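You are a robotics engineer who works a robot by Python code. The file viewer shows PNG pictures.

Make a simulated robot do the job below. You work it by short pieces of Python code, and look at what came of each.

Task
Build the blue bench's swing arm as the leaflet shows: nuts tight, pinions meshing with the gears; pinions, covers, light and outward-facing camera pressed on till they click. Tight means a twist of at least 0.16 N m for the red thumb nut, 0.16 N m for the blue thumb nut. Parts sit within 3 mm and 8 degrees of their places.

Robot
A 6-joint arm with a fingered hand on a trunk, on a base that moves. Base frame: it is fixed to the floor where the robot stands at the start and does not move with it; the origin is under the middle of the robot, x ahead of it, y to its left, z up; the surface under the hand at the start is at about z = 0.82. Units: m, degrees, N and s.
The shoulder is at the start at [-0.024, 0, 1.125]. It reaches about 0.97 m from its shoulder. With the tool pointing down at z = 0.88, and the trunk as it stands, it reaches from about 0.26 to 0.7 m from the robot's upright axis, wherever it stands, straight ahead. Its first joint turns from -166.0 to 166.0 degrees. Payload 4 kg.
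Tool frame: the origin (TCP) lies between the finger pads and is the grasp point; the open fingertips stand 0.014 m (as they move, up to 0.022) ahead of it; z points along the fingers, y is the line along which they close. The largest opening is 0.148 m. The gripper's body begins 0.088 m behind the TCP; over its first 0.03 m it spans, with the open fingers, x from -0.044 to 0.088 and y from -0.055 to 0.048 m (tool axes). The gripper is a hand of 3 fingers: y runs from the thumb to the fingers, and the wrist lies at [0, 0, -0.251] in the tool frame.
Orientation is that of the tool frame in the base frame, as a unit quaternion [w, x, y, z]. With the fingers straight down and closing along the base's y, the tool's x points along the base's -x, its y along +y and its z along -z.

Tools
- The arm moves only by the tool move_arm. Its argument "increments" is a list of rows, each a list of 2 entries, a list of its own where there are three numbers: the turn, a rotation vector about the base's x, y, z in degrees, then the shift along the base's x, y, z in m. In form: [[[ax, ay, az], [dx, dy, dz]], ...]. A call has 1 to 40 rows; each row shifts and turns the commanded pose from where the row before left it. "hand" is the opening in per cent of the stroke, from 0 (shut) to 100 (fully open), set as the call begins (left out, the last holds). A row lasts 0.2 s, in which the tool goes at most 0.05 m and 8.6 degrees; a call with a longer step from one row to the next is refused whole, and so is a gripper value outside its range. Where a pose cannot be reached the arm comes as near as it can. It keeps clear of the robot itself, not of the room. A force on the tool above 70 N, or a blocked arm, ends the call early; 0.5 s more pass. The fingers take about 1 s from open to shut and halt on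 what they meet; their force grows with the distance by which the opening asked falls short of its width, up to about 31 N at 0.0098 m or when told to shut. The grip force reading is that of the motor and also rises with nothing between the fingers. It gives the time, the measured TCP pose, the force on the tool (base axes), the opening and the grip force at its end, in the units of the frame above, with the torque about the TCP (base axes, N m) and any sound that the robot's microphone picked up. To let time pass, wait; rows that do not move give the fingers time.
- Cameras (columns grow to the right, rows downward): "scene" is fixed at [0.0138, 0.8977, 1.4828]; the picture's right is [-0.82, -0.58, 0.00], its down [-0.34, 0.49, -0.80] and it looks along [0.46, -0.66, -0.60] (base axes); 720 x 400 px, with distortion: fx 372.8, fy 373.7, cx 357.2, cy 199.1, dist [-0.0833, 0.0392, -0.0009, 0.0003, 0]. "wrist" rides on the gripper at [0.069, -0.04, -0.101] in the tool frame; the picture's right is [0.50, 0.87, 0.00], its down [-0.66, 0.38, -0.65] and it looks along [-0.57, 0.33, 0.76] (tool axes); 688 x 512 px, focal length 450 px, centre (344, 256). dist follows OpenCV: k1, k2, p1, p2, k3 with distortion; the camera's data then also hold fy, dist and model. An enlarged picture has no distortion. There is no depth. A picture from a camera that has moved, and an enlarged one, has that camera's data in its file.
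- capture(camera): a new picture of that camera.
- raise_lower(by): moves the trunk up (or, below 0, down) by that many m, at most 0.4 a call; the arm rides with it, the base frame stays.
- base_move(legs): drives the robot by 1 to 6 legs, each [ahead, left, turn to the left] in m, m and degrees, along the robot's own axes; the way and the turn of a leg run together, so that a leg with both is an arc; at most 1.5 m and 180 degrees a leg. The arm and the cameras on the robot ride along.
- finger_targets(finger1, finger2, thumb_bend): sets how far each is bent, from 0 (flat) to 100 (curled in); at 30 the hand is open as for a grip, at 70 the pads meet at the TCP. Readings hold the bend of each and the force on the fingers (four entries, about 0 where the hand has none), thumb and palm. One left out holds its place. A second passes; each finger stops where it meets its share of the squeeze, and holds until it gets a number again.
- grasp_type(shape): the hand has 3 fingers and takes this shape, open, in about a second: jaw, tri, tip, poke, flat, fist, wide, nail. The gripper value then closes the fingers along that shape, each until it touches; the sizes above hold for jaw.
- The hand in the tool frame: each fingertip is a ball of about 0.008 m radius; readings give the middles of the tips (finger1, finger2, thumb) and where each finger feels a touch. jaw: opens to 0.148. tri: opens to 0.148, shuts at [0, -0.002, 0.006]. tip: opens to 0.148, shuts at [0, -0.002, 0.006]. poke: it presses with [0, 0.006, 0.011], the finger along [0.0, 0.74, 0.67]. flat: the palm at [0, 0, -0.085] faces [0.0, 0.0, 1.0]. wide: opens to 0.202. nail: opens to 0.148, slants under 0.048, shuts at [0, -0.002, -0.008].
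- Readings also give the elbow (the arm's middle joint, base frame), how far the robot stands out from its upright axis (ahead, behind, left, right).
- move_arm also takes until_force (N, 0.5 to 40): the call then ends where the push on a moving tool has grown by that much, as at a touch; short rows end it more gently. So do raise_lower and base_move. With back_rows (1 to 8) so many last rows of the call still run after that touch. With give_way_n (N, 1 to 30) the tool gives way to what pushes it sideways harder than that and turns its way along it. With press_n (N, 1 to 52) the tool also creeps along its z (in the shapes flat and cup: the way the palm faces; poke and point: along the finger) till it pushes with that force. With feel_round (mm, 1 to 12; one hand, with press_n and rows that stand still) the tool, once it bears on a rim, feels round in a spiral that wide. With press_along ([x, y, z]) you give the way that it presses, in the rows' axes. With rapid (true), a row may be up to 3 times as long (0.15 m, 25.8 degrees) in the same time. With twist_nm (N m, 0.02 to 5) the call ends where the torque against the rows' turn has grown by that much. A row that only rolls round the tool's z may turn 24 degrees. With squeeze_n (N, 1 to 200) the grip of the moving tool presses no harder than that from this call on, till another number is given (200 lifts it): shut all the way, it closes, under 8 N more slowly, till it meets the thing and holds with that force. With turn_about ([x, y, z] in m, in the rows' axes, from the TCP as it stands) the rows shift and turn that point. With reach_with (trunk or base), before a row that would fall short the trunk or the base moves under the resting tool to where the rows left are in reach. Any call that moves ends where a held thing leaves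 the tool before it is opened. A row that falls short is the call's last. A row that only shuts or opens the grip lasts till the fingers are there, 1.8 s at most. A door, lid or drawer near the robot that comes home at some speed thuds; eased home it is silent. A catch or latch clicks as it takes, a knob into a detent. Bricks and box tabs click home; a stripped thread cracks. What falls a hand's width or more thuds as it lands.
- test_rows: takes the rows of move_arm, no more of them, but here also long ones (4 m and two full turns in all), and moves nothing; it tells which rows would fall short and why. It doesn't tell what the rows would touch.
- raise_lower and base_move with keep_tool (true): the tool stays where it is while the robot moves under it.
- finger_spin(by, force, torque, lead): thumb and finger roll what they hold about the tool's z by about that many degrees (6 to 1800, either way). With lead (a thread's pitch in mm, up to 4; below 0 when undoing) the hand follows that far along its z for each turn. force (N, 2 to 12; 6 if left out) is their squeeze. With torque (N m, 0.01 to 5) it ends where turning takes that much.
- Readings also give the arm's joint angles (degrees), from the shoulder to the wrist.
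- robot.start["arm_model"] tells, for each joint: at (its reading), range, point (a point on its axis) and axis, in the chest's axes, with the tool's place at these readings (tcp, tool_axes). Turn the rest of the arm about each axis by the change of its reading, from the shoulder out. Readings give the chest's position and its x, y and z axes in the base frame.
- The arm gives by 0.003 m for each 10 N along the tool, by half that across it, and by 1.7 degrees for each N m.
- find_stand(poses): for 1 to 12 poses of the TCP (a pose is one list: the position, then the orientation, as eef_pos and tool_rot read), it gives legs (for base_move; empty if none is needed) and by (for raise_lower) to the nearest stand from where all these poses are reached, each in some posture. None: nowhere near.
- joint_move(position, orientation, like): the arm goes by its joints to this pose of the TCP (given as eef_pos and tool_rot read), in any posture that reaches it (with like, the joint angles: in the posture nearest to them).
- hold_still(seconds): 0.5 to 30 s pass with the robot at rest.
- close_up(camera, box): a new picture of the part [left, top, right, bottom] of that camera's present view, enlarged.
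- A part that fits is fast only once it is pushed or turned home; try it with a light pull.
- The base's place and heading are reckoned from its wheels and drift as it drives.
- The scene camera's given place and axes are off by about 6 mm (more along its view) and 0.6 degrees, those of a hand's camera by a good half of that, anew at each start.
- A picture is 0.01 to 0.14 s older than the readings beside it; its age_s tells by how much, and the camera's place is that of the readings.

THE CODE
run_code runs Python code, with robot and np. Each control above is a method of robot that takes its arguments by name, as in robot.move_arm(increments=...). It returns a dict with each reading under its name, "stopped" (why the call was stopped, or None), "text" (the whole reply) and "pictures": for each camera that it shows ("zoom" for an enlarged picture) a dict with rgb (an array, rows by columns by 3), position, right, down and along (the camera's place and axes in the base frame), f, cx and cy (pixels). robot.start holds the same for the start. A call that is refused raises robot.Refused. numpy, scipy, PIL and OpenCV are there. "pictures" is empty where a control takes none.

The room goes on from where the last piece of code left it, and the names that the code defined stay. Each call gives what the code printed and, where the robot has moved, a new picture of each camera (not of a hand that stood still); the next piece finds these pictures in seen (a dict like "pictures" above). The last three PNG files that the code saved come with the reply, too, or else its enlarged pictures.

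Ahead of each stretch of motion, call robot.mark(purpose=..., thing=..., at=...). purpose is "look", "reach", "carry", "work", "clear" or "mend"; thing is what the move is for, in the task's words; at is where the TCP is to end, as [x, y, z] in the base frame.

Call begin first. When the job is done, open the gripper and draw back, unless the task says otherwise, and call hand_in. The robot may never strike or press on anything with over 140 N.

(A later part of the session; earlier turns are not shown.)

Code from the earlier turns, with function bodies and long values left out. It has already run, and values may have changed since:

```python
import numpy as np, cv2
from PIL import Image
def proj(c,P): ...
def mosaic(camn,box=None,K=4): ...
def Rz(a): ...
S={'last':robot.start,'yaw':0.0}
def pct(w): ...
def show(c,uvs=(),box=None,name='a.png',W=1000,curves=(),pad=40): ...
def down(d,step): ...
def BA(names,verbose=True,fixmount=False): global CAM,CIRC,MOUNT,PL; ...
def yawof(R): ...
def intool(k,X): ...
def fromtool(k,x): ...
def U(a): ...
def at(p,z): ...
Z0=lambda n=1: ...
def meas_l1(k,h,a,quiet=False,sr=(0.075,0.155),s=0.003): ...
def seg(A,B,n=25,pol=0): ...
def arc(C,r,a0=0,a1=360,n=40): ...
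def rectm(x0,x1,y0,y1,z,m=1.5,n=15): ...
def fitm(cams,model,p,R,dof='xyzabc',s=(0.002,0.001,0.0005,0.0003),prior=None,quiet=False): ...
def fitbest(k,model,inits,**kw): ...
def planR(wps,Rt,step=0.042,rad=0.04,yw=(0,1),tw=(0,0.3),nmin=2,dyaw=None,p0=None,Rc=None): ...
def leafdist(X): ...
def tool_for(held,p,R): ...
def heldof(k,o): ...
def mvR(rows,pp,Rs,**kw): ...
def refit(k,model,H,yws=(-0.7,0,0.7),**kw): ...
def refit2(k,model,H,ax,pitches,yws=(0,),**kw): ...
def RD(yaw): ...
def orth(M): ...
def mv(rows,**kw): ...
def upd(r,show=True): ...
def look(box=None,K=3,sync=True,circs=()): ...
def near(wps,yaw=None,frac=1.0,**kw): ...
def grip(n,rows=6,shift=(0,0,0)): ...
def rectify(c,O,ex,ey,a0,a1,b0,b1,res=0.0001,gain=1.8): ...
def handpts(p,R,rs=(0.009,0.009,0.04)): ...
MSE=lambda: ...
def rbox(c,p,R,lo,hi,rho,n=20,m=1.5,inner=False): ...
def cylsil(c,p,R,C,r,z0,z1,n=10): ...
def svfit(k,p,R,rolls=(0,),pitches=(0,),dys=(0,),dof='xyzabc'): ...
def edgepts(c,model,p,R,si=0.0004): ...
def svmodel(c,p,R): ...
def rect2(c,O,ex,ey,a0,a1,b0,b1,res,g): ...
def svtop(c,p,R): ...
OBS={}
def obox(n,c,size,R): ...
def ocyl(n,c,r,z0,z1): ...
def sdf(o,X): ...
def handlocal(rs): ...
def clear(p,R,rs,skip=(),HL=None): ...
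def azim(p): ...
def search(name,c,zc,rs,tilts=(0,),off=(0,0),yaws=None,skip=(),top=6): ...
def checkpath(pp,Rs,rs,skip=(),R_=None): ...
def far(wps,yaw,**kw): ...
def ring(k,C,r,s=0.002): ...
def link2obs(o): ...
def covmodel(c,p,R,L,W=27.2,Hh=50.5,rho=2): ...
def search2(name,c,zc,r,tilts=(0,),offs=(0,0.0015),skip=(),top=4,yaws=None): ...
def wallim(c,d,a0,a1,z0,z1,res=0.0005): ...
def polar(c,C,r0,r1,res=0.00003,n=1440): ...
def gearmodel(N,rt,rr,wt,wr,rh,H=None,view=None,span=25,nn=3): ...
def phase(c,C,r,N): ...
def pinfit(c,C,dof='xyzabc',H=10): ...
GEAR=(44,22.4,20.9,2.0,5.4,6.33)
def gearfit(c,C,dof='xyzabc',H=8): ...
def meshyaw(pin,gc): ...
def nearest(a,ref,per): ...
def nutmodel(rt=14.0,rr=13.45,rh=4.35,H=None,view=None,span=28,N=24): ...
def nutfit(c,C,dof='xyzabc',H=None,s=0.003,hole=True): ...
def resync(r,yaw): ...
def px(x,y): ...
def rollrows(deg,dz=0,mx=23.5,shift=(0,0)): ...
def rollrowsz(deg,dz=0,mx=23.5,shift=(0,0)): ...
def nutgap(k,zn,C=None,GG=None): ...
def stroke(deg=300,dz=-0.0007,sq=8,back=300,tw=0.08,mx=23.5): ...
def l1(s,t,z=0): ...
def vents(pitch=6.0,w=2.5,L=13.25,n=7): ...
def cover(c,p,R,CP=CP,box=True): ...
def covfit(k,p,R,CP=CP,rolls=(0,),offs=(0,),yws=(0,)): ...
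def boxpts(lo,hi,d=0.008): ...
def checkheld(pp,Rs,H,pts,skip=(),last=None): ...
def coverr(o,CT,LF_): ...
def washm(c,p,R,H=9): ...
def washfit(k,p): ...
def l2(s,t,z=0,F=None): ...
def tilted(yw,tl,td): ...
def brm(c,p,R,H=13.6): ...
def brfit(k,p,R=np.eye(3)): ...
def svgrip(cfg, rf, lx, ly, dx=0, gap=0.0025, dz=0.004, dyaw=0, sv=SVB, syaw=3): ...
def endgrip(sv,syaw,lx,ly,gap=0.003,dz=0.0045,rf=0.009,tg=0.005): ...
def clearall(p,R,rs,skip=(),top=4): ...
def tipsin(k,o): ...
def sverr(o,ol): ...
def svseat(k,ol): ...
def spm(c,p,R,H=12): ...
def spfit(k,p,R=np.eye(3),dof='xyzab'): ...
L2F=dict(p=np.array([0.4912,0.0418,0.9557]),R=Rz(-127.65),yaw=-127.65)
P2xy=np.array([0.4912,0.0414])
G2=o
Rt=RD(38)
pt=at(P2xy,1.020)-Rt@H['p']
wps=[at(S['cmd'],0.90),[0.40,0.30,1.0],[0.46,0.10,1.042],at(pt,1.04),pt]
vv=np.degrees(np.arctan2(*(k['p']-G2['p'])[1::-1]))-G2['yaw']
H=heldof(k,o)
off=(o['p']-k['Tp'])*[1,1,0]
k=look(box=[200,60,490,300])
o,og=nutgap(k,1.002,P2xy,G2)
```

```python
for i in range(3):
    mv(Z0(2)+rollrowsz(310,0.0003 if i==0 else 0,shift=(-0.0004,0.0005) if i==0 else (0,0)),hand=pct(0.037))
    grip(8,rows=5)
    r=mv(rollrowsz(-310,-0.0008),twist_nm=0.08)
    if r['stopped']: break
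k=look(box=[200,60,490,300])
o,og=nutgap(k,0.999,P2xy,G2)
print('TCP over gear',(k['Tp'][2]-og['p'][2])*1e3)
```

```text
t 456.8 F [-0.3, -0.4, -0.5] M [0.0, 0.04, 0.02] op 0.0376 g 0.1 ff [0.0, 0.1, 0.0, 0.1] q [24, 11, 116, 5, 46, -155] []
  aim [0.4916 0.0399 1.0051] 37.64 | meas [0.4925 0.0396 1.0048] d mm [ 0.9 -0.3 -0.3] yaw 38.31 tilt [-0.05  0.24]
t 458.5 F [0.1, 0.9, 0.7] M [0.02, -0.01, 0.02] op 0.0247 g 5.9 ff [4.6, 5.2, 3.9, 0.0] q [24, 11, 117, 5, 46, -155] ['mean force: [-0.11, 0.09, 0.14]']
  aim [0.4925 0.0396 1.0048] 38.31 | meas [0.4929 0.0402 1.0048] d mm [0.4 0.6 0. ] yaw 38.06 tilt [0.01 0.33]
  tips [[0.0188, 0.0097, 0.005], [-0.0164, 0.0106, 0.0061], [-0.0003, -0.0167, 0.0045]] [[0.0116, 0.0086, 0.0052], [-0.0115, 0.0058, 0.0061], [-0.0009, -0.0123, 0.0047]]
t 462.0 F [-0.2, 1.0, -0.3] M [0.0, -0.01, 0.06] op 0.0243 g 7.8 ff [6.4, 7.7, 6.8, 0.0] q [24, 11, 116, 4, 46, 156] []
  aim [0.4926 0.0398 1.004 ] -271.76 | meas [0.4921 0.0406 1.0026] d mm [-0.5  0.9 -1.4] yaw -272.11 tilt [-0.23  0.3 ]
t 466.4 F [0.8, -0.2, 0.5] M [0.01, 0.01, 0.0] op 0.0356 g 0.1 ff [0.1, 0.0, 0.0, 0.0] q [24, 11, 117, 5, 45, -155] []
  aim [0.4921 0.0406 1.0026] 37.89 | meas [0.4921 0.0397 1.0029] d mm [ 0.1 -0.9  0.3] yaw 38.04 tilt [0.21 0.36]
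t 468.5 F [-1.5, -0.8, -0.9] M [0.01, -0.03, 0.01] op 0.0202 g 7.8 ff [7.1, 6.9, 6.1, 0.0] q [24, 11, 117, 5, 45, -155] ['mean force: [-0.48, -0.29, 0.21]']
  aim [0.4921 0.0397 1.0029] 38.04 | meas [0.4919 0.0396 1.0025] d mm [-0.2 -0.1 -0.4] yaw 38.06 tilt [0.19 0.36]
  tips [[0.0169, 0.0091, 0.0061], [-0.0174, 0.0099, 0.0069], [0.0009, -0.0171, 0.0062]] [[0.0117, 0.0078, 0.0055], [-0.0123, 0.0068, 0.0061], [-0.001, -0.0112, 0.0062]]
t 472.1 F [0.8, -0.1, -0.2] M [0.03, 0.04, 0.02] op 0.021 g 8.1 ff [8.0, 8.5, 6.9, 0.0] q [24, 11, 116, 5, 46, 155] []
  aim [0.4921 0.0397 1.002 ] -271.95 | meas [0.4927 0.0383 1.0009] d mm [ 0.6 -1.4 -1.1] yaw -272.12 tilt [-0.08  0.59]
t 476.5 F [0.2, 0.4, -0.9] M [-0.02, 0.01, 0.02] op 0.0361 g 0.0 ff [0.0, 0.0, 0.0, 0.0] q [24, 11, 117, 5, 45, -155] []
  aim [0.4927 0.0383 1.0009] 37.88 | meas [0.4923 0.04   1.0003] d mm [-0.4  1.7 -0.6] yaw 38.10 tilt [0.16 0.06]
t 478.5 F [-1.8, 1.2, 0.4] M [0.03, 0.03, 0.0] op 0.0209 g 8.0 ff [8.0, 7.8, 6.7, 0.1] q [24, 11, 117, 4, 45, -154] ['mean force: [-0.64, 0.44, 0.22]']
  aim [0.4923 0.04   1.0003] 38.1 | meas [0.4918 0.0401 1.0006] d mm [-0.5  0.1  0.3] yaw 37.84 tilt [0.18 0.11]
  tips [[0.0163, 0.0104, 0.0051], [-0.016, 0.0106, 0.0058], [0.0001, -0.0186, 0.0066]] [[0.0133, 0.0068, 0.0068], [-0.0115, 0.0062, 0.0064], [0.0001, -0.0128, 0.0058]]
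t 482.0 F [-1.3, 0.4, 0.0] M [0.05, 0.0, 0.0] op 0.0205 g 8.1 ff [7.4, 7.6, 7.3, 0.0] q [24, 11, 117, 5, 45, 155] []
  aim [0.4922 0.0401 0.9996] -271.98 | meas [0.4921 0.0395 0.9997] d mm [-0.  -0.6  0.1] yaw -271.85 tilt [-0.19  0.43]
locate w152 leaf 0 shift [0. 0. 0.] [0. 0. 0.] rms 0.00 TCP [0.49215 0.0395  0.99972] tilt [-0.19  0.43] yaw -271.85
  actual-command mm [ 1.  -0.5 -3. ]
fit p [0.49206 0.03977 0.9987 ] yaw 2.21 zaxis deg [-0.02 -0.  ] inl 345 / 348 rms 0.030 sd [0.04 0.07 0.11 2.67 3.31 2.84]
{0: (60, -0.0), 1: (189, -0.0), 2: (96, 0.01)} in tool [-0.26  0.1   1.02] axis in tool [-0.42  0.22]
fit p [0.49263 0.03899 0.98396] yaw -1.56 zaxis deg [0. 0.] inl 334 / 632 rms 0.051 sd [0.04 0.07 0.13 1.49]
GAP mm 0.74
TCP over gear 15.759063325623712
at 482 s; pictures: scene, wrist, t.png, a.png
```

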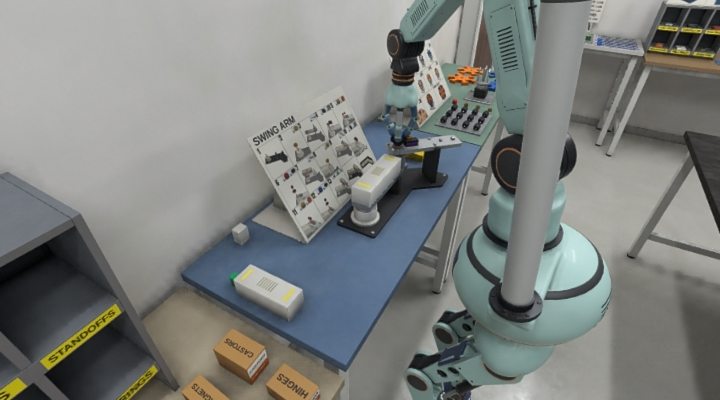

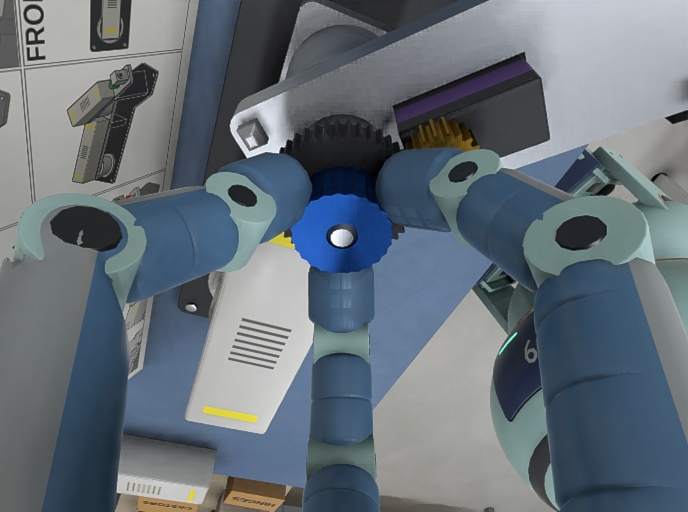

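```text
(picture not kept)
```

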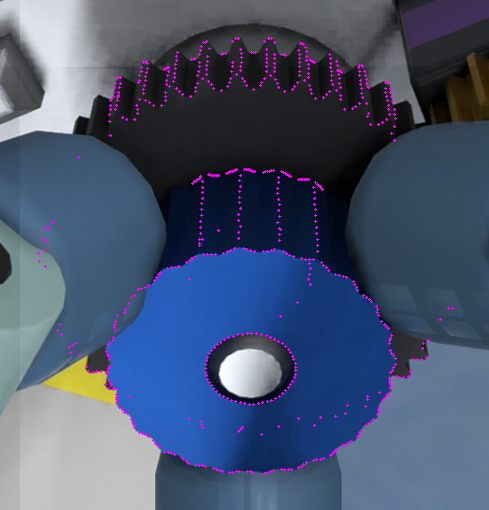

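```python
mv(Z0(1)+[[[0,0,0],[0,0,0.0016]]]+rollrowsz(250,0.0004),hand=pct(0.037))
grip(14,rows=5)
rows=[[[0,0,-a],[0,0,0]] for a in [12,22,22,22,22,20,16,12]+[7]*14]
r=mv(rows,twist_nm=0.15)
r2=robot.hold_still(seconds=0.5);print(r2['moment'],r2['wrist_force'],r2.get('touch'))
k=look(box=[200,60,490,300])
o,og=nutgap(k,0.9983,P2xy,G2);print('TCP over gear',(k['Tp'][2]-og['p'][2])*1e3)
```

```text
t 485.9 F [-1.0, 0.8, 0.4] M [0.02, -0.02, -0.01] op 0.0378 g 0.1 ff [0.0, 0.0, 0.1, 0.0] q [24, 11, 117, 5, 44, -95] []
  aim [0.4921 0.0395 1.0017] -21.85 | meas [0.4926 0.0395 1.0019] d mm [0.5 0.  0.2] yaw -21.86 tilt [0.6  0.15]
t 487.9 F [1.3, -1.0, -0.2] M [0.01, 0.04, -0.03] op 0.0217 g 10.1 ff [9.1, 8.2, 8.6, 0.0] q [24, 11, 117, 5, 44, -95] ['mean force: [0.22, -0.29, 0.17]']
  aim [0.4926 0.0395 1.0019] -21.86 | meas [0.4925 0.0395 1.0013] d mm [-0.2 -0.  -0.6] yaw -21.99 tilt [0.64 0.17]
  tips [[0.0175, 0.0101, 0.0064], [-0.0157, 0.0077, 0.0065], [-0.0003, -0.0185, 0.0064]] [[0.0133, 0.0072, 0.0054], [-0.0101, 0.0071, 0.0055], [0.002, -0.013, 0.0059]]
t 491.6 F [-2.5, 0.7, -0.2] M [0.0, -0.03, 0.17] op 0.0215 g 13.9 ff [15.4, 11.2, 14.9, 0.1] q [23, 11, 117, 4, 46, 102] ['stopped in row 16: the torque grew by the amount asked; the commanded pose is now the measured one']
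  aim [0.4926 0.0395 1.0017] -267.9 | meas [0.4899 0.0423 1.0008] d mm [-2.7  2.8 -1. ] yaw -217.54 tilt [-0.86  0.31]
[-0.02, -0.04, 0.24] [-2.1, 1.1, -0.6] [[0.0137, 0.0081, 0.0069], [-0.009, 0.0074, 0.005], [0.0023, -0.0132, 0.0065]]
locate w153 leaf 0 shift [0. 0. 0.] [0. 0. 0.] rms 0.00 TCP [0.49006 0.0427  1.00089] tilt [-0.87  0.27] yaw -217.47
  actual-command mm [0.2 0.4 0.1]
fit p [0.49203 0.04069 0.99866] yaw 10.94 zaxis deg [ 0.25 -0.13] inl 327 / 348 rms 0.035 sd [0.08 0.02 0.11 3.7  2.48 2.78]
{0: (59, 0.0), 1: (172, -0.0), 2: (96, 0.01)} in tool [2.82 0.38 2.18] axis in tool [-0.58  0.27]
fit p [0.49276 0.04085 0.98463] yaw -1.91 zaxis deg [0. 0.] inl 318 / 632 rms 0.053 sd [0.07 0.03 0.14 1.6 ]
GAP mm 0.03
TCP over gear 16.2523122283188
at 492 s; pictures: scene, wrist, t.png, a.png
```

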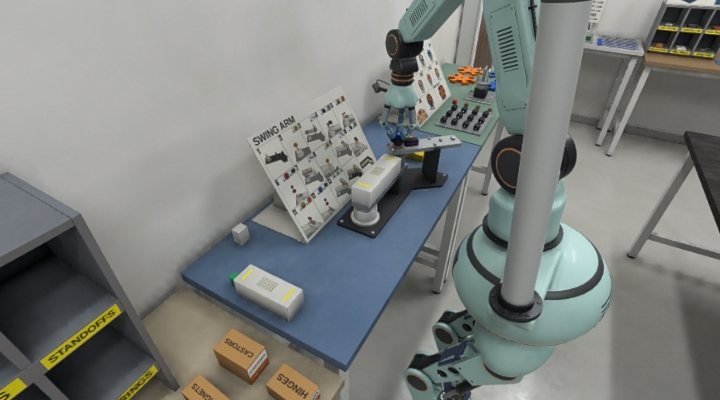

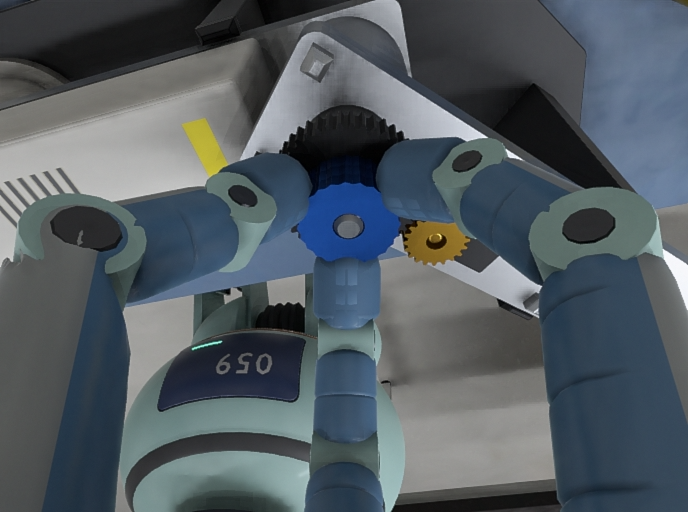

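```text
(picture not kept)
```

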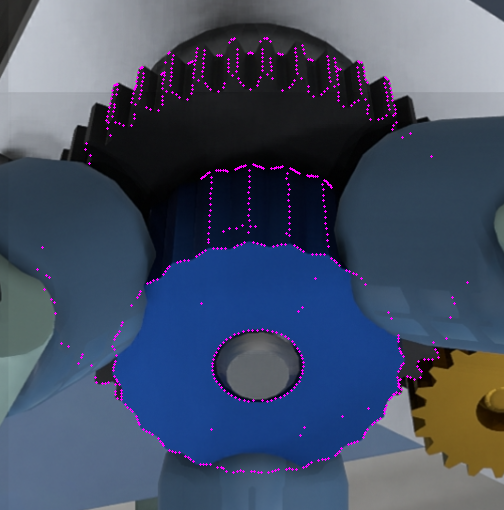

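```python
y0=o['yaw'];hy0=yawof(k['TR'])
r=mv([[[0,0,-1.0],[0,0,0]] for i in range(5)],twist_nm=0.08)
r2=robot.hold_still(seconds=0.5);print(r['moment'],r2['moment'],r2['wrist_force'],r2.get('touch'))
k=look(box=[200,60,490,300])
o,og=nutgap(k,0.9983,P2xy,G2)
print('hand turned',yawof(k['TR'])-hy0,'nut turned (mod 15)',(o['yaw']-y0+7.5)%15-7.5)
```

```text
t 494.0 F [-1.1, 1.8, -0.5] M [-0.02, 0.0, 0.32] op 0.0216 g 13.5 ff [14.5, 11.5, 15.2, 0.0] q [23, 11, 117, 4, 46, 106] []
  aim [0.4901 0.0427 1.0009] -222.47 | meas [0.4909 0.0414 1.0004] d mm [ 0.8 -1.3 -0.5] yaw -222.34 tilt [-0.84  0.26]
[-0.02, 0.0, 0.32] [0.01, 0.01, 0.31] [-1.4, 2.3, 0.0] [[0.0127, 0.0075, 0.0056], [-0.01, 0.006, 0.0055], [0.0014, -0.0133, 0.0055]]
locate w154 leaf 0 shift [0. 0. 0.] [0. 0. 0.] rms 0.00 TCP [0.49088 0.04132 1.00038] tilt [-0.84  0.26] yaw -222.31
  actual-command mm [ 0.9 -1.1 -0.4]
fit p [0.49216 0.03946 0.99783] yaw 5.63 zaxis deg [ 0.16 -0.03] inl 331 / 348 rms 0.040 sd [0.08 0.03 0.11 4.   2.63 2.87]
{0: (60, 0.0), 1: (175, 0.0), 2: (96, 0.01)} in tool [2.23 0.5  2.52] axis in tool [-0.66  0.29]
fit p [0.49296 0.03953 0.98385] yaw -1.72 zaxis deg [0. 0.] inl 334 / 632 rms 0.053 sd [0.07 0.03 0.14 1.5 ]
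GAP mm -0.02
hand turned -4.846273310995713 nut turned (mod 15) -5.314574728091319
at 494 s; pictures: scene, wrist, t.png, a.png
```

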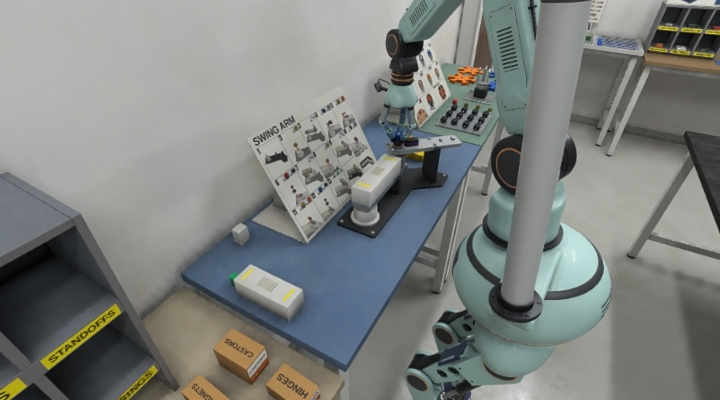

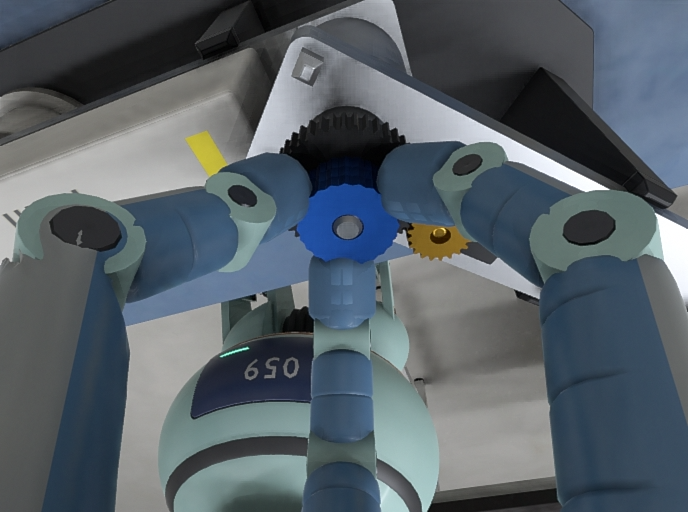

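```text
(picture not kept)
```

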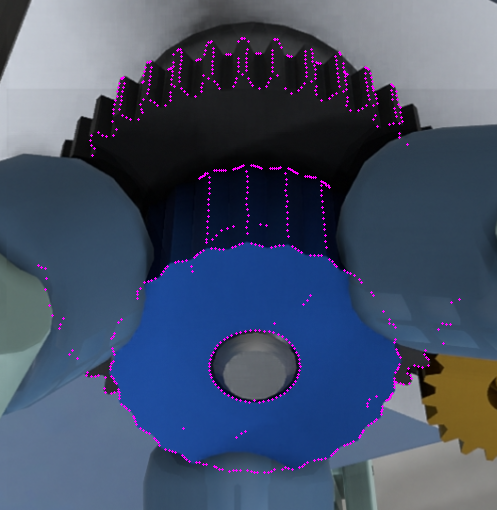

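```python
NUT2=o;ocyl('nut2',P2xy,0.014,0.984,0.9985)
LT=np.array([0.574,0.610,0.835]);tiles=[];good=[]
for n,c in CAM.items():
    if 'rgb' not in c: continue
    X=LT;uv=proj(c,X);d=(X-c['p'])@c['R'][2]
    if d>0 and 10<uv[0]<c['rgb'].shape[1]-10 and 10<uv[1]<c['rgb'].shape[0]-10:
        w=int(0.04*c['f']/d);im=cv2.getRectSubPix(np.ascontiguousarray(c['rgb']),(2*w,2*w),(float(uv[0]),float(uv[1])));im=cv2.resize(im,(200,200))
        g=im.astype(int);fr=((g[...,1]>g[...,0]+25)&(g[...,1]>g[...,2]+12)).mean()
        if fr>0.03: cv2.putText(im,'%s %.2f'%(n,d),(2,12),0,0.45,(255,255,0),1);tiles.append(im);good.append(n)
while len(tiles)%7: tiles.append(np.zeros((200,200,3),np.uint8))
Image.fromarray(np.vstack([np.hstack(tiles[i:i+7]) for i in range(0,len(tiles),7)])).save('a.png');print(good)
```

```text
['w0', 'w2', 'w3', 'w4', 'w17', 'w18', 'w19', 'w20', 'w22', 'w35', 'w49', 'w54', 'w111', 'w114', 'w142', 'w143', 'w144', 'w145', 'w146', 'w149', 'w150']
at 494 s; pictures: a.png
```

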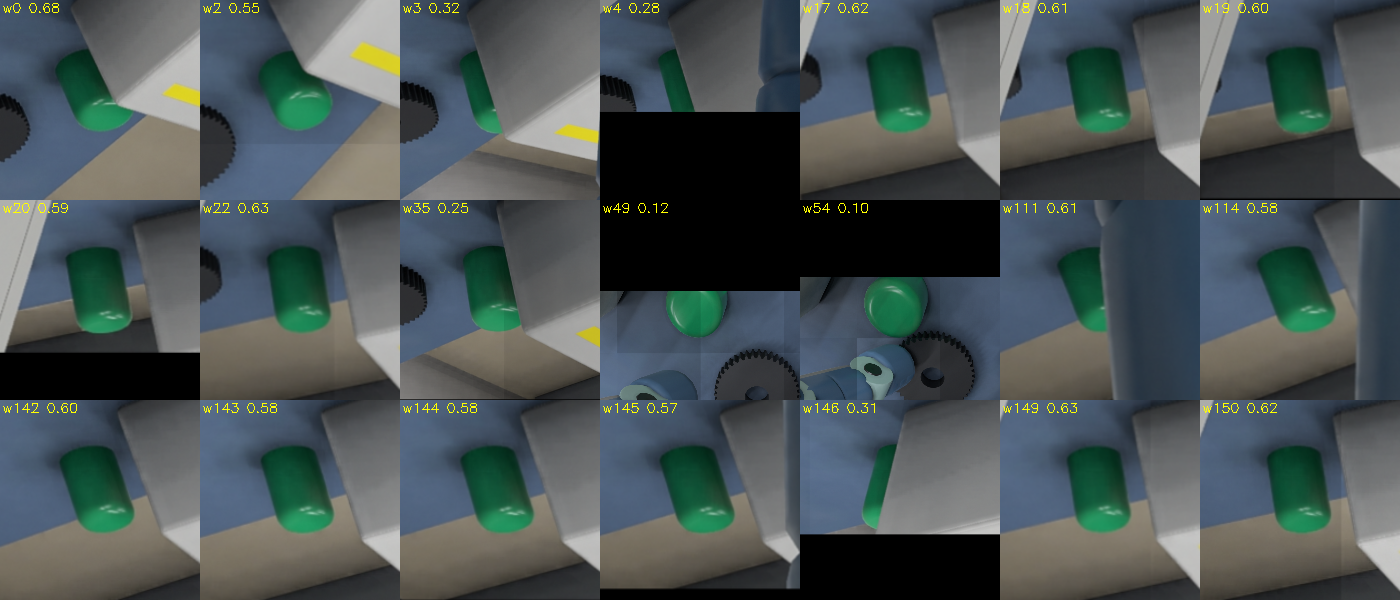

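```python
LP=dict(r=11.0,h=28,rho=4.5)
def lightm(c,p,R,LP=LP,bottom=True):
    r_,h,rho=LP['r'],LP['h'],LP['rho'];v=R.T@(c['p']-p)*1e3;a=np.degrees(np.arctan2(v[1],v[0]))
    m=cylsil(c,p,R,[0,0],r_,-h+1,-rho-0.5,n=20)
    ph=np.radians(a+180+np.linspace(-82,82,50));e=np.stack([np.cos(ph),np.sin(ph),0*ph],1);Cc=e*(r_-rho)+[0,0,-rho];X=Cc.copy()
    for _ in range(3):
        w=v-X;th=np.clip(np.arctan2(-(e*w).sum(1),w[:,2]),0,np.pi/2);X=Cc+rho*(e*np.cos(th)[:,None]+np.array([0,0,1.])*np.sin(th)[:,None])
    T=np.gradient(X,axis=0);T/=np.linalg.norm(T,axis=1)[:,None];m.append((X*1e-3,T))
    if bottom: m.append(arc([0,0,-h],r_,a-70,a+70,30))
    return m
vs=['w2','w19','w35','w54','w145','w149'];res=[]
for r_ in (10.5,11,11.5,12):
  for h in (26,27,28,29,30):
    for rho in (4,5.5):
        L_=dict(r=r_,h=h,rho=rho);tot=0
        for n in ('w19','w35','w145'):
            c=CAM[n];p_=np.array([0.574,0.610,0.82+h*1e-3]);o_=fitm(c,lightm(c,p_,np.eye(3),L_),p_,np.eye(3),dof='xy',s=(0.002,0.001,0.0005),quiet=True);tot+=len(o_['uv'])
        res.append((tot,r_,h,rho))
print(sorted(res)[::-1][:6]);_,r_,h,rho=sorted(res)[-1];LP.update(r=r_,h=h,rho=rho);ims=[]
for n in vs:
    c=CAM[n];p_=np.array([0.574,0.610,0.82+h*1e-3]);o_=fitm(c,lightm(c,p_,np.eye(3)),p_,np.eye(3),dof='xy',s=(0.002,0.001,0.0005),quiet=True);print(n,o_['p'].round(4),len(o_['uv']))
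    im=show(c,[],curves=o_['curves'],name=None,W=400,pad=15);z=np.zeros((340,400,3),np.uint8);z[:im.shape[0],:im.shape[1]]=im[:340,:400];ims.append(z)
Image.fromarray(np.vstack([np.hstack(ims[:3]),np.hstack(ims[3:])])).save('a.png')
CP2=dict(L=73.5,W=27.2,H=50.5,y0=52,y1=59,yw=17.6,vl=13.3)
for n in ('w2','w13','w35','w146'):
    c=CAM[n];p_=np.array([0.4735,0.593,0.8705]);o_=fitm(c,covmodel(c,p_,Rz(6.8),73.5),p_,Rz(6.8),dof='xyc',s=(0.003,0.0015,0.0007,0.0004),quiet=True);print(n,o_['p'].round(4),round(o_['yaw'],2),len(o_['uv']))
```

```text
[(307, 10.5, 26, 4), (230, 11, 26, 5.5), (229, 10.5, 27, 5.5), (198, 10.5, 27, 4), (193, 10.5, 26, 5.5), (192, 11, 30, 4)]
w2 [0.573  0.6077 0.846 ] 103
w19 [0.573  0.6067 0.846 ] 116
w35 [0.5733 0.6055 0.846 ] 80
w54 [0.5749 0.6081 0.846 ] 55
w145 [0.5729 0.6068 0.846 ] 111
w149 [0.573 0.607 0.846] 120
w2 [0.4738 0.5915 0.8705] 6.72 43
w13 [0.47   0.5906 0.8705] 6.59 41
w35 [0.4733 0.5873 0.8705] 6.83 56
w146 [0.4747 0.5908 0.8705] 6.03 64
at 494 s; pictures: a.png
```

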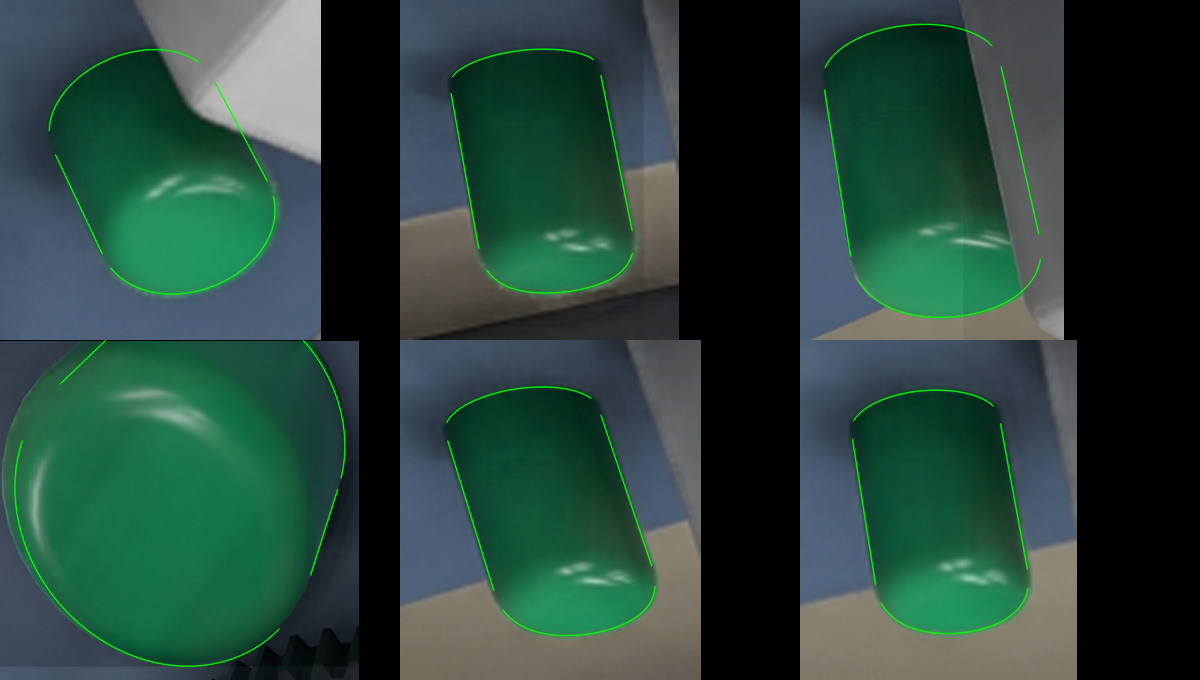

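```python
LT=np.array([0.5732,0.607,0.846]);C2=np.array([0.4738,0.591,0.8705]);C2Y=6.6
ocyl('light',LT,0.011,0.82,0.846);obox('cover2',C2-[0,0,0.02525],[0.147,0.0544,0.0505],Rz(C2Y))
print('pick light with cover there');search2('light',LT,0.839,0.0215,tilts=(0,6,12,18),offs=(0,),top=4)
# placing with cover on link 2
LT2=l2(140,0,26,L2F);CT2=l2(43.8,0,50.5,L2F)
obox('cov2on',CT2-[0,0,0.02525],[0.147,0.0544,0.0505],L2F['R'])
print('place light with cover on');search2('l2p0',LT2,LT2[2]-0.007,0.0205,tilts=(0,6,12,18),offs=(0,),top=3)
OBS.pop('cov2on')
print('place light without cover');search2('l2p0',LT2,LT2[2]-0.007,0.0215,tilts=(0,),offs=(0,),top=3)
```

```text
pick light with cover there
light tilt 0 [((-0.0001, 'cover2', 'f2'), -20, 0, 0, 0), ((-0.0003, 'cover2', 'f1'), -140, 0, 0, 0), ((-0.0003, 'cover2', 'f0'), 100, 0, 0, 0), ((-0.0029, 'cover2', 'f0'), -15, 0, 0, 0)]
light tilt 6 [((0.0016, 'cover2', 'f1'), -140, 0, 0, 0), ((0.0014, 'cover2', 'f0'), -20, 30, 0, 0), ((0.0013, 'cover2', 'f1'), -140, 30, 0, 0), ((0.0013, 'cover2', 'f0'), -20, 60, 0, 0)]
light tilt 12 [((0.0035, 'cover2', 'f1'), -140, 0, 0, 0), ((0.0033, 'cover2', 'f2'), -25, 0, 0, 0), ((0.0033, 'cover2', 'f2'), -25, 30, 0, 0), ((0.0032, 'cover2', 'f1'), -140, 30, 0, 0)]
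light tilt 18 [((0.0065, 'cover2', 'f2'), -25, 0, 0, 0), ((0.0062, 'cover2', 'f0'), -25, 30, 0, 0), ((0.0054, 'cover2', 'f1'), -140, 0, 0, 0), ((0.0053, 'cover2', 'f1'), -140, 30, 0, 0)]
place light with cover on
l2p0 tilt 0 [((-0.0051, 'cov2on', 'f1'), -280, 0, 0, 0), ((-0.0051, 'cov2on', 'f0'), -40, 0, 0, 0), ((-0.0052, 'cov2on', 'f0'), -155, 0, 0, 0)]
l2p0 tilt 6 [((-0.0029, 'cov2on', 'f2'), -160, 210, 0, 0), ((-0.003, 'cov2on', 'f2'), -275, 270, 0, 0), ((-0.003, 'cov2on', 'f2'), -160, 180, 0, 0)]
l2p0 tilt 12 [((-0.0003, 'cov2on', 'f0'), -160, 210, 0, 0), ((-0.0004, 'cov2on', 'f2'), -275, 240, 0, 0), ((-0.0006, 'cov2on', 'f2'), -160, 240, 0, 0)]
l2p0 tilt 18 [((0.0004, 'cov2on', 'f1'), -275, 180, 0, 0), ((-0.0002, 'cov2on', 'f2'), -165, 270, 0, 0), ((-0.0003, 'l2p1', 'f1'), -160, 270, 0, 0)]
place light without cover
l2p0 tilt 0 [((0.0104, 'link2', 'f0'), -220, 0, 0, 0), ((0.0104, 'link2', 'f0'), -215, 0, 0, 0), ((0.0104, 'link2', 'f0'), -100, 0, 0, 0)]
at 494 s; pictures: none, as the robot has not moved
```

```python
def offgrip(c,zc,yw,tl,td,d,gap):
    R=tilted(yw,tl,td);cen=at(c,zc);p=cen+d*U(td)-R@[0,0,0.006];cl=R.T@(cen-p);rs=[]
    for a in (30,150,-90):
        e=U(a)[:2];b=e@cl[:2];rs.append(b+np.sqrt((0.011+0.008+gap)**2-(cl[:2]@cl[:2]-b*b)))
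    return p,R,rs
for d in (0,0.002,0.004,0.006):
    for tl in (0,5,9,13):
        res=[]
        for yw in list(range(-155,-124,3))+list(range(-35,-4,3)):
            for td in (-10,7,25):
                p,R,rs=offgrip(LT,0.839,yw,tl,td,d,0.003);res.append((clear(p,R,rs,('light',)),yw,td))
        print(d,tl,sorted(res,key=lambda x:-x[0][0])[:2],[x for x in sorted(res,key=lambda x:-x[0][0]) if x[1]<-100][:1])
```

```text
0 0 [((0.0, 'cover2', 'f2'), -20, -10), ((0.0, 'cover2', 'f2'), -20, 7)] [((-0.0002, 'cover2', 'f1'), -140, -10)]
0 5 [((0.0012, 'cover2', 'f1'), -140, -10), ((0.0012, 'cover2', 'f1'), -140, 7)] [((0.0012, 'cover2', 'f1'), -140, -10)]
0 9 [((0.0028, 'cover2', 'f2'), -23, 7), ((0.0026, 'cover2', 'f2'), -23, -10)] [((0.0024, 'cover2', 'f1'), -140, -10)]
0 13 [((0.0046, 'cover2', 'f0'), -23, 7), ((0.0045, 'cover2', 'f0'), -23, 25)] [((0.0037, 'cover2', 'f1'), -140, 7)]
0.002 0 [((0.0017, 'cover2', 'f2'), -20, 7), ((0.0015, 'cover2', 'f1'), -140, 7)] [((0.0015, 'cover2', 'f1'), -140, 7)]
0.002 5 [((0.0031, 'cover2', 'f0'), -20, 25), ((0.003, 'cover2', 'f1'), -140, 7)] [((0.003, 'cover2', 'f1'), -140, 7)]
0.002 9 [((0.0045, 'cover2', 'f2'), -23, -10), ((0.0045, 'cover2', 'f2'), -23, 7)] [((0.0042, 'cover2', 'f1'), -140, 7)]
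0.002 13 [((0.0064, 'cover2', 'f0'), -23, 7), ((0.0064, 'cover2', 'f2'), -23, 25)] [((0.0056, 'cover2', 'f1'), -140, -10)]
0.004 0 [((0.0034, 'cover2', 'f2'), -20, 7), ((0.0032, 'cover2', 'f1'), -140, 7)] [((0.0032, 'cover2', 'f1'), -140, 7)]
0.004 5 [((0.005, 'cover2', 'f0'), -20, 25), ((0.0048, 'cover2', 'f1'), -140, 7)] [((0.0048, 'cover2', 'f1'), -140, 7)]
0.004 9 [((0.0062, 'cover2', 'f2'), -23, 7), ((0.0061, 'cover2', 'f0'), -23, -10)] [((0.006, 'cover2', 'f1'), -140, 7)]
0.004 13 [((0.0081, 'cover2', 'f0'), -23, 7), ((0.0078, 'cover2', 'f2'), -23, 25)] [((0.0073, 'cover2', 'f1'), -140, 7)]
0.006 0 [((0.0051, 'cover2', 'f2'), -20, 7), ((0.0048, 'cover2', 'f2'), -140, 7)] [((0.0048, 'cover2', 'f2'), -140, 7)]
0.006 5 [((0.0068, 'cover2', 'f2'), -20, 25), ((0.0066, 'cover2', 'f1'), -140, 7)] [((0.0066, 'cover2', 'f1'), -140, 7)]
0.006 9 [((0.0081, 'cover2', 'f2'), -23, 7), ((0.0079, 'cover2', 'f1'), -140, 7)] [((0.0079, 'cover2', 'f1'), -140, 7)]
0.006 13 [((0.0099, 'cover2', 'f0'), -23, 7), ((0.0093, 'cover2', 'f2'), -23, 25)] [((0.0092, 'cover2', 'f1'), -140, 7)]
at 494 s; pictures: none, as the robot has not moved
```

```python
for d,rr in ((0.003,0.0235),(0.002,0.021),(0.001,0.018),(0.0,0.0165)):
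    p,R,rs=offgrip(LT,0.8385,-140,10,5,d,0.003);print(d,rr,clearall(p,R,[rr]*3,('light',),2))
robot.mark(purpose='clear',thing='blue thumb nut',at=[0.491,0.0413,1.035])
r=mv(Z0(2)+[[[0,0,0],[0,0,d]] for d in (0.004,0.008)],hand=pct(0.040))
k=look(box=[200,60,490,300])
o,og=nutgap(k,0.9983,P2xy,G2);print('nut yaw before',NUT2['yaw']%15,'now',o['yaw']%15)
gp,RL,rs=offgrip(LT,0.8385,-140,10,5,0.003,0.003);hov=gp-RL@[0,0,0.032]+0.002*U(5)
wps=[at(S['cmd'],1.04),[0.48,0.25,1.03],[0.54,0.52,0.97],hov-RL@[0,0,0.045],hov]
robot.mark(purpose='reach',thing='light',at=[float(x) for x in gp])
r=far(wps,-140,Rt=RL,rs=0.024,step=0.04,rad=0.025,yw=(0.15,0.8),tw=(0.3,0.8),hand=pct(0.031),need=0.005)
k=look()
o=fitm(k,lightm(k,LT,np.eye(3)),LT,np.eye(3),dof='xy',s=(0.003,0.0015,0.0007,0.0004));print(o['res'])
show(k,[o['uv']],curves=o['curves'],name='a.png',pad=60,W=700);None
```

```text
0.003 0.0235 [(5.4, 'cover2', 'f1'), (6.1, 'cover2', 'f2')]
0.002 0.021 [(4.9, 'cover2', 'f1'), (5.5, 'cover2', 'f2')]
0.001 0.018 [(4.9, 'cover2', 'f1'), (4.9, 'cover2', 'f2')]
0.0 0.0165 [(4.1, 'cover2', 'f2'), (4.2, 'cover2', 'f1')]
t 496.3 F [0.4, -0.8, -0.3] M [-0.01, -0.02, 0.02] op 0.0397 g 0.1 ff [0.0, 0.0, 0.1, 0.0] q [23, 10, 116, 4, 48, 107] []
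  aim [0.4909 0.0413 1.0124] -222.31 | meas [0.4911 0.0417 1.0129] d mm [0.2 0.4 0.5] yaw -222.71 tilt [-0.71  0.26]
locate w155 leaf 0 shift [0. 0. 0.] [0. 0. 0.] rms 0.00 TCP [0.49107 0.04175 1.01289] tilt [-0.71  0.26] yaw -222.71
  actual-command mm [ 0.8 -0.3  0.2]
fit p [0.49175 0.04001 0.99899] yaw 5.85 zaxis deg [-0.03  0.04] inl 347 / 348 rms 0.031 sd [0.08 0.02 0.13 3.53 2.87 2.77]
{0: (60, 0.0), 1: (192, -0.0), 2: (95, 0.01)} in tool [ 1.85  0.74 13.88] axis in tool [-0.75  0.28]
fit p [0.4925  0.03999 0.98497] yaw -1.73 zaxis deg [0. 0.] inl 398 / 632 rms 0.049 sd [0.07 0.03 0.13 1.09]
GAP mm 0.02
nut yaw before 5.627708491476566 now 5.851482794409262
  path clearance ((0.0039, 'nut2', 'f0'), 1) of 23 rows; end (0.0157, 'cover2', 'f2')
Traceback (most recent call last):
  File "code241", line 10, in <module>
    r=far(wps,-140,Rt=RL,rs=0.024,step=0.04,rad=0.025,yw=(0.15,0.8),tw=(0.3,0.8),hand=pct(0.031),need=0.005)
  File "code77", line 17, in far
    if c_<need and not test: raise Exception('path too close')
                             ^^^^^^^^^^^^^^^^^^^^^^^^^^^^^^^^^
Exception: path too close
at 496 s; pictures: scene, wrist, t.png, a.png
```

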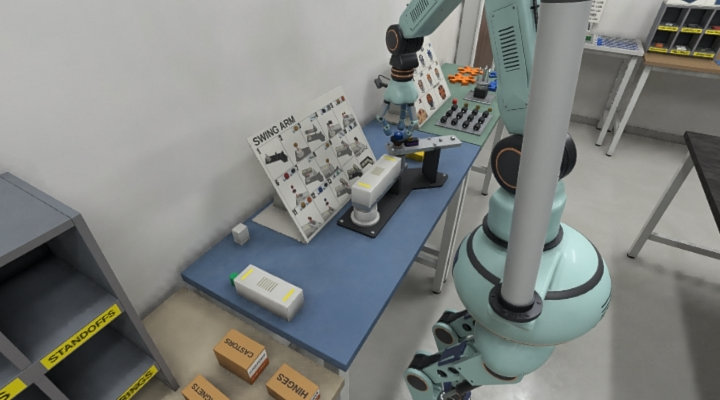

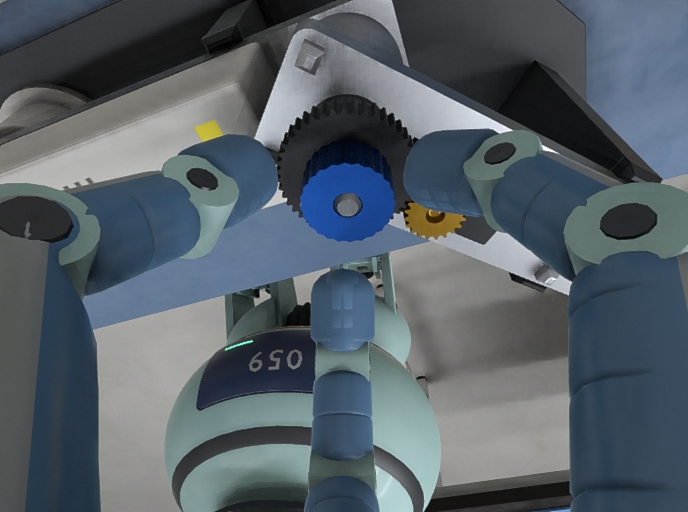

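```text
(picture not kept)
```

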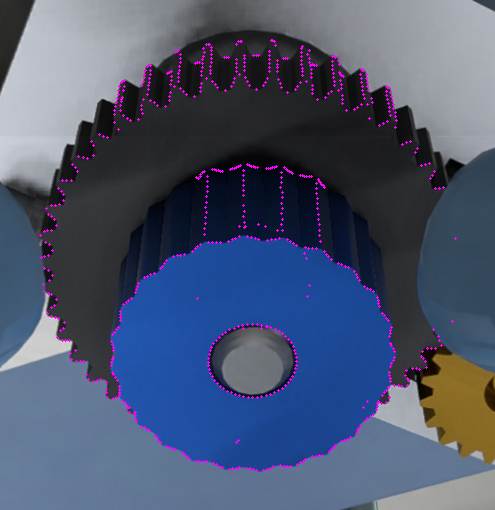

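```python
r=far(wps,-140,Rt=RL,rs=0.024,step=0.04,rad=0.025,yw=(0.15,0.8),tw=(0.3,0.8),hand=pct(0.031),need=0.005,skip=('nut2',))
k=look()
o=fitm(k,lightm(k,LT,np.eye(3)),LT,np.eye(3),dof='xy',s=(0.003,0.0015,0.0007,0.0004));print(o['res'])
show(k,[o['uv']],curves=o['curves'],name='a.png',pad=60,W=700);None
```

```text
path clearance ((0.0092, 'post2', 'f0'), 1) of 23 rows; end (0.0157, 'cover2', 'f2')
t 501.3 F [0.5, -0.1, -0.3] M [-0.03, 0.03, 0.01] op 0.031 g 0.2 ff [0.1, 0.0, 0.1, 0.0] q [-38, 57, 57, 1, 68, 88] []
  aim [0.5848 0.608  0.8759] -140.24 | meas [0.5866 0.6069 0.8748] d mm [ 1.8 -1.1 -1.1] yaw -139.83 tilt [-9.75 -0.86]
locate w156 leaf 0 shift [0. 0. 0.] [0. 0. 0.] rms 0.00 TCP [0.58656 0.60692 0.87481] tilt [-9.75 -0.86] yaw -139.83
  actual-command mm [ 1.8 -1.1 -1.1]
fit p [0.57577 0.60846 0.846  ] yaw 0.00 zaxis deg [0. 0.] inl 22 / 120 rms 0.091 sd [0.06 0.05]
{0: (0, 0.29), 1: (0, 0.62), 2: (11, -0.15), 3: (11, -0.02)}
at 501 s; pictures: scene, wrist, t.png, a.png
```

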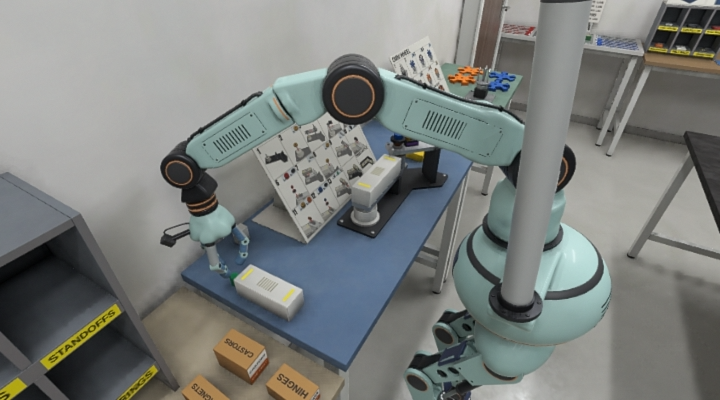

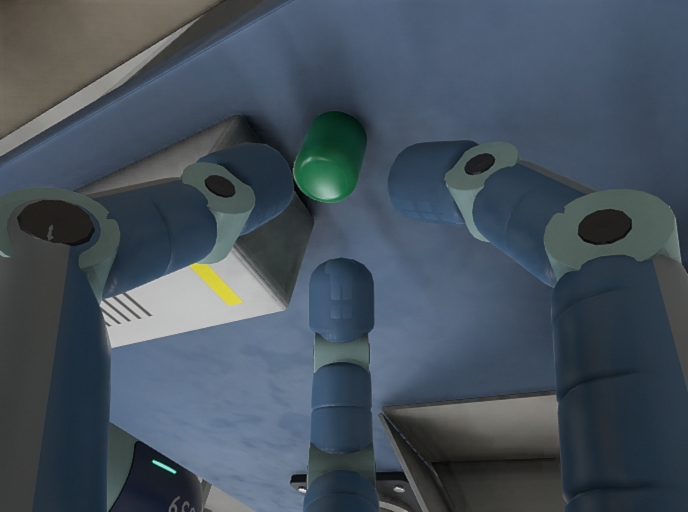

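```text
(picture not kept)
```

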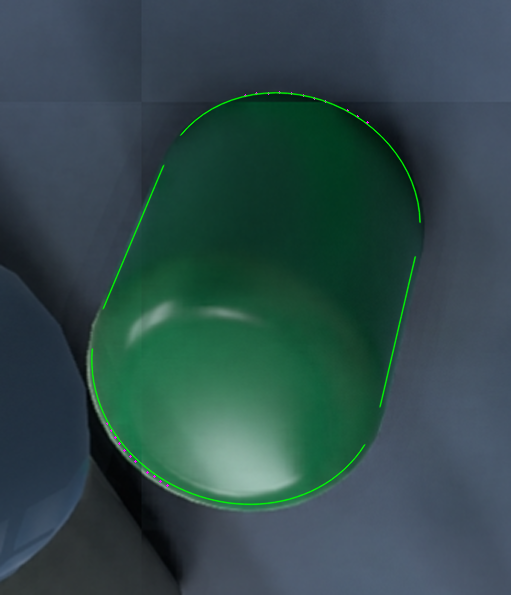

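```python
def greenv(c):
    c2=dict(c);g=c['rgb'].astype(np.float32);m=np.clip((g[...,1]-g[...,2])/(g[...,1]+g[...,2]+6)*400+90,0,255)
    c2['rgb']=np.repeat(m[...,None],3,2).astype(np.uint8);c2.pop('sm',None);return c2
kk=mosaic('wrist',[275,95,390,215],6);kk.update(p=k['p'],R=k['R'],Tp=k['Tp'],TR=k['TR'])
res=[]
for r_ in (10.6,10.8,11,11.2):
  for h in (26,26.5,27,28):
    for rho in (3.5,4,4.5,5,5.5):
        L_=dict(r=r_,h=h,rho=rho);p_=np.array([0.5757,0.6084,0.82+h*1e-3]);o_=fitm(kk,lightm(kk,p_,np.eye(3),L_),p_,np.eye(3),dof='xy',s=(0.001,0.0005,0.0003),quiet=True);res.append((len(o_['uv']),r_,h,rho))
print(sorted(res)[::-1][:8]);_,r_,h,rho=sorted(res)[-1];LP.update(r=r_,h=h,rho=rho)
p_=np.array([0.5757,0.6084,0.82+h*1e-3]);o=fitm(kk,lightm(kk,p_,np.eye(3)),p_,np.eye(3),dof='xyab',s=(0.001,0.0005,0.0003));print(o['res'])
show(kk,[o['uv']],curves=o['curves'],name='a.png',pad=30,W=700)
oc=fitbest(k,cover(k,C2,Rz(C2Y),CP2,box=False)[:1]+covmodel(k,C2,Rz(C2Y),73.5),[(C2+[dx,dy,0],Rz(C2Y)) for dx in (-0.002,0,0.002,0.004) for dy in (-0.002,0,0.002)],dof='xyc',s=(0.002,0.001,0.0005));print(oc['res'])
im=rectify(k,oc['p'],oc['R'][:,0],oc['R'][:,1],-0.01,0.085,-0.035,0.035,res=0.0001,gain=1.2);Image.fromarray(im).save('b.png')
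```

```text
[(119, 10.8, 26.5, 4.5), (116, 10.8, 27, 5), (115, 10.8, 26, 4), (114, 10.8, 26, 3.5), (113, 10.8, 27, 5.5), (103, 10.8, 28, 5.5), (99, 10.8, 26.5, 3.5), (98, 11, 26.5, 5.5)]
fit p [0.57566 0.60829 0.8465 ] yaw 0.00 zaxis deg [-0.12  0.2 ] inl 118 / 120 rms 0.046 sd [0.07 0.08 5.18 4.74]
{0: (20, -0.05), 1: (20, 0.03), 2: (50, -0.0), 3: (28, 0.0)}
fit p [0.47748 0.59279 0.8705 ] yaw 7.34 zaxis deg [0. 0.] inl 108 / 332 rms 0.080 sd [0.07 0.05 1.27]
{0: (61, -0.03), 1: (9, 0.12), 2: (12, -0.07), 3: (0, -0.19), 4: (4, 0.07), 5: (0, 0.04), 6: (22, -0.0)}
at 501 s; pictures: a.png, b.png
```

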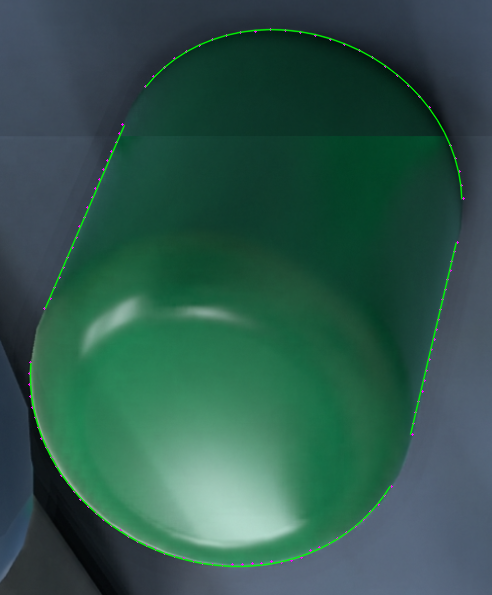

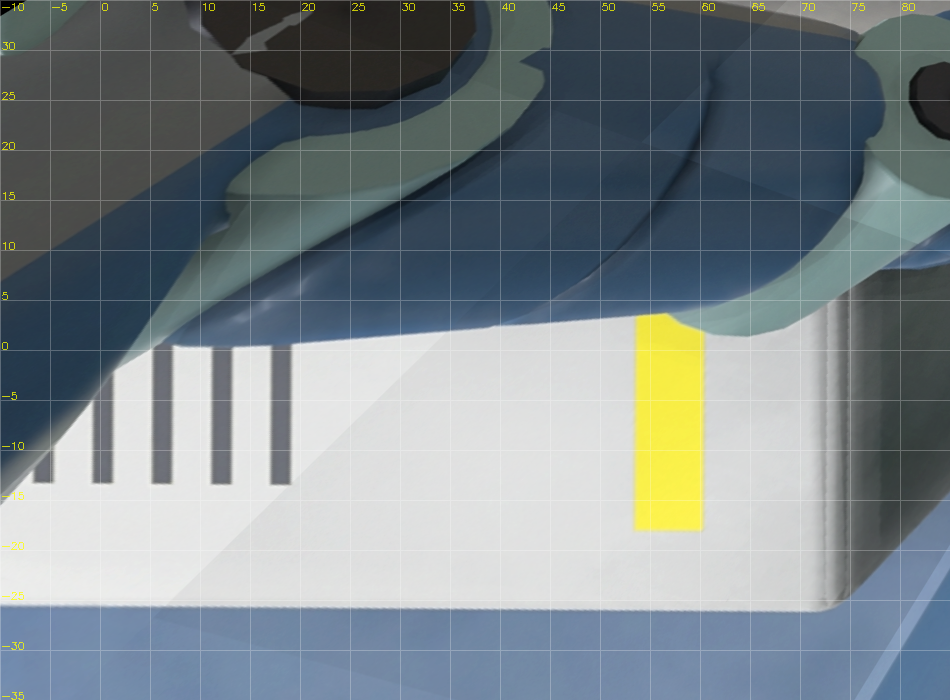

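```python
LT=o['p'];ocyl('light',LT,0.0108,0.82,0.8465);C2v=oc['p'];obox('cover2',oc['p']-[0,0,0.02525],[0.147,0.0544,0.0505],Rz(6.9))
res=[]
for yw in range(-152,-130,2):
    p,R,rs=offgrip(LT,0.8385,yw,11.5,5,0.0035,0.003);res.append((clear(p,R,[0.0235]*3,('light',))[0],yw))
print(sorted(res)[::-1][:3]);yw=sorted(res)[-1][1]
gp,RL,rs=offgrip(LT,0.8385,yw,11.5,5,0.0035,0.003);print(clearall(gp,RL,[0.0235]*3))
r=near([gp-RL@[0,0,0.02],gp],Rt=RL,step=0.007,rad=0.005,until_force=2)
k=look()
def lightfit(k,p,R=np.eye(3),dof='xyzab',box=[265,120,420,300],offs=(0,)):
    kk=mosaic('wrist',box,6);kk.update(p=k['p'],R=k['R'],Tp=k['Tp'],TR=k['TR']);best=None
    for dx in offs:
      for dy in offs:
        p_=p+[dx,dy,0];R_=R
        for s_ in ((0.002,0.001,0.0005),(0.0005,0.0003)):
            o=fitm(kk,lightm(kk,p_,R_),p_,R_,dof=dof,s=s_,quiet=True);p_,R_=o['p'],o['R']
        if best is None or len(o['uv'])>len(best['uv']):best=o
    o=fitm(kk,lightm(kk,best['p'],best['R']),best['p'],best['R'],dof=dof,s=(0.0004,0.0003));print('  in tool',(intool(k,o['p'])*1e3).round(2),np.degrees(k['TR'].T@o['R'][:,2])[:2].round(2),o['res'])
    show(kk,[o['uv']],curves=o['curves'],name='a.png',pad=60,W=600);return o
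o=lightfit(k,LT,dof='xyz',offs=(-0.0015,0,0.0015));T=tipsin(k,o)
```

```text
[(0.0053, -140), (0.0048, -138), (0.0039, -142)]
[(1.8, 'light', 'f2'), (2.4, 'light', 'f1'), (5.3, 'cover2', 'f1'), (5.9, 'cover2', 'f2')]
t 503.1 F [0.6, -0.6, 0.0] M [0.02, -0.01, 0.03] op 0.031 g 0.0 ff [0.0, 0.0, 0.0, 0.1] q [-38, 60, 56, 2, 68, 88] []
  aim [0.5803 0.6087 0.8444] -139.61 | meas [0.5791 0.6089 0.8444] d mm [-1.2  0.2  0. ] yaw -139.60 tilt [-11.54  -0.9 ]
locate w157 leaf 0 shift [0. 0. 0.] [0. 0. 0.] rms 0.00 TCP [0.57912 0.60889 0.84438] tilt [-11.54  -0.9 ] yaw -139.60
  actual-command mm [ 0.  -0.6 -0.8]
fit p [0.57558 0.60843 0.846  ] yaw 0.00 zaxis deg [0. 0.] inl 119 / 120 rms 0.073 sd [0.11 0.16 0.2 ]
  in tool [-3.21 -2.06 -0.86] [-9.43 -6.7 ] {0: (20, -0.11), 1: (20, 0.14), 2: (50, 0.01), 3: (29, 0.04)}
  tips in part [[25.0, 3.4, -12.5], [-5.7, -21.1, -5.3], [-11.8, 18.9, -5.1]]
at 503 s; pictures: scene, wrist, t.png, a.png
```

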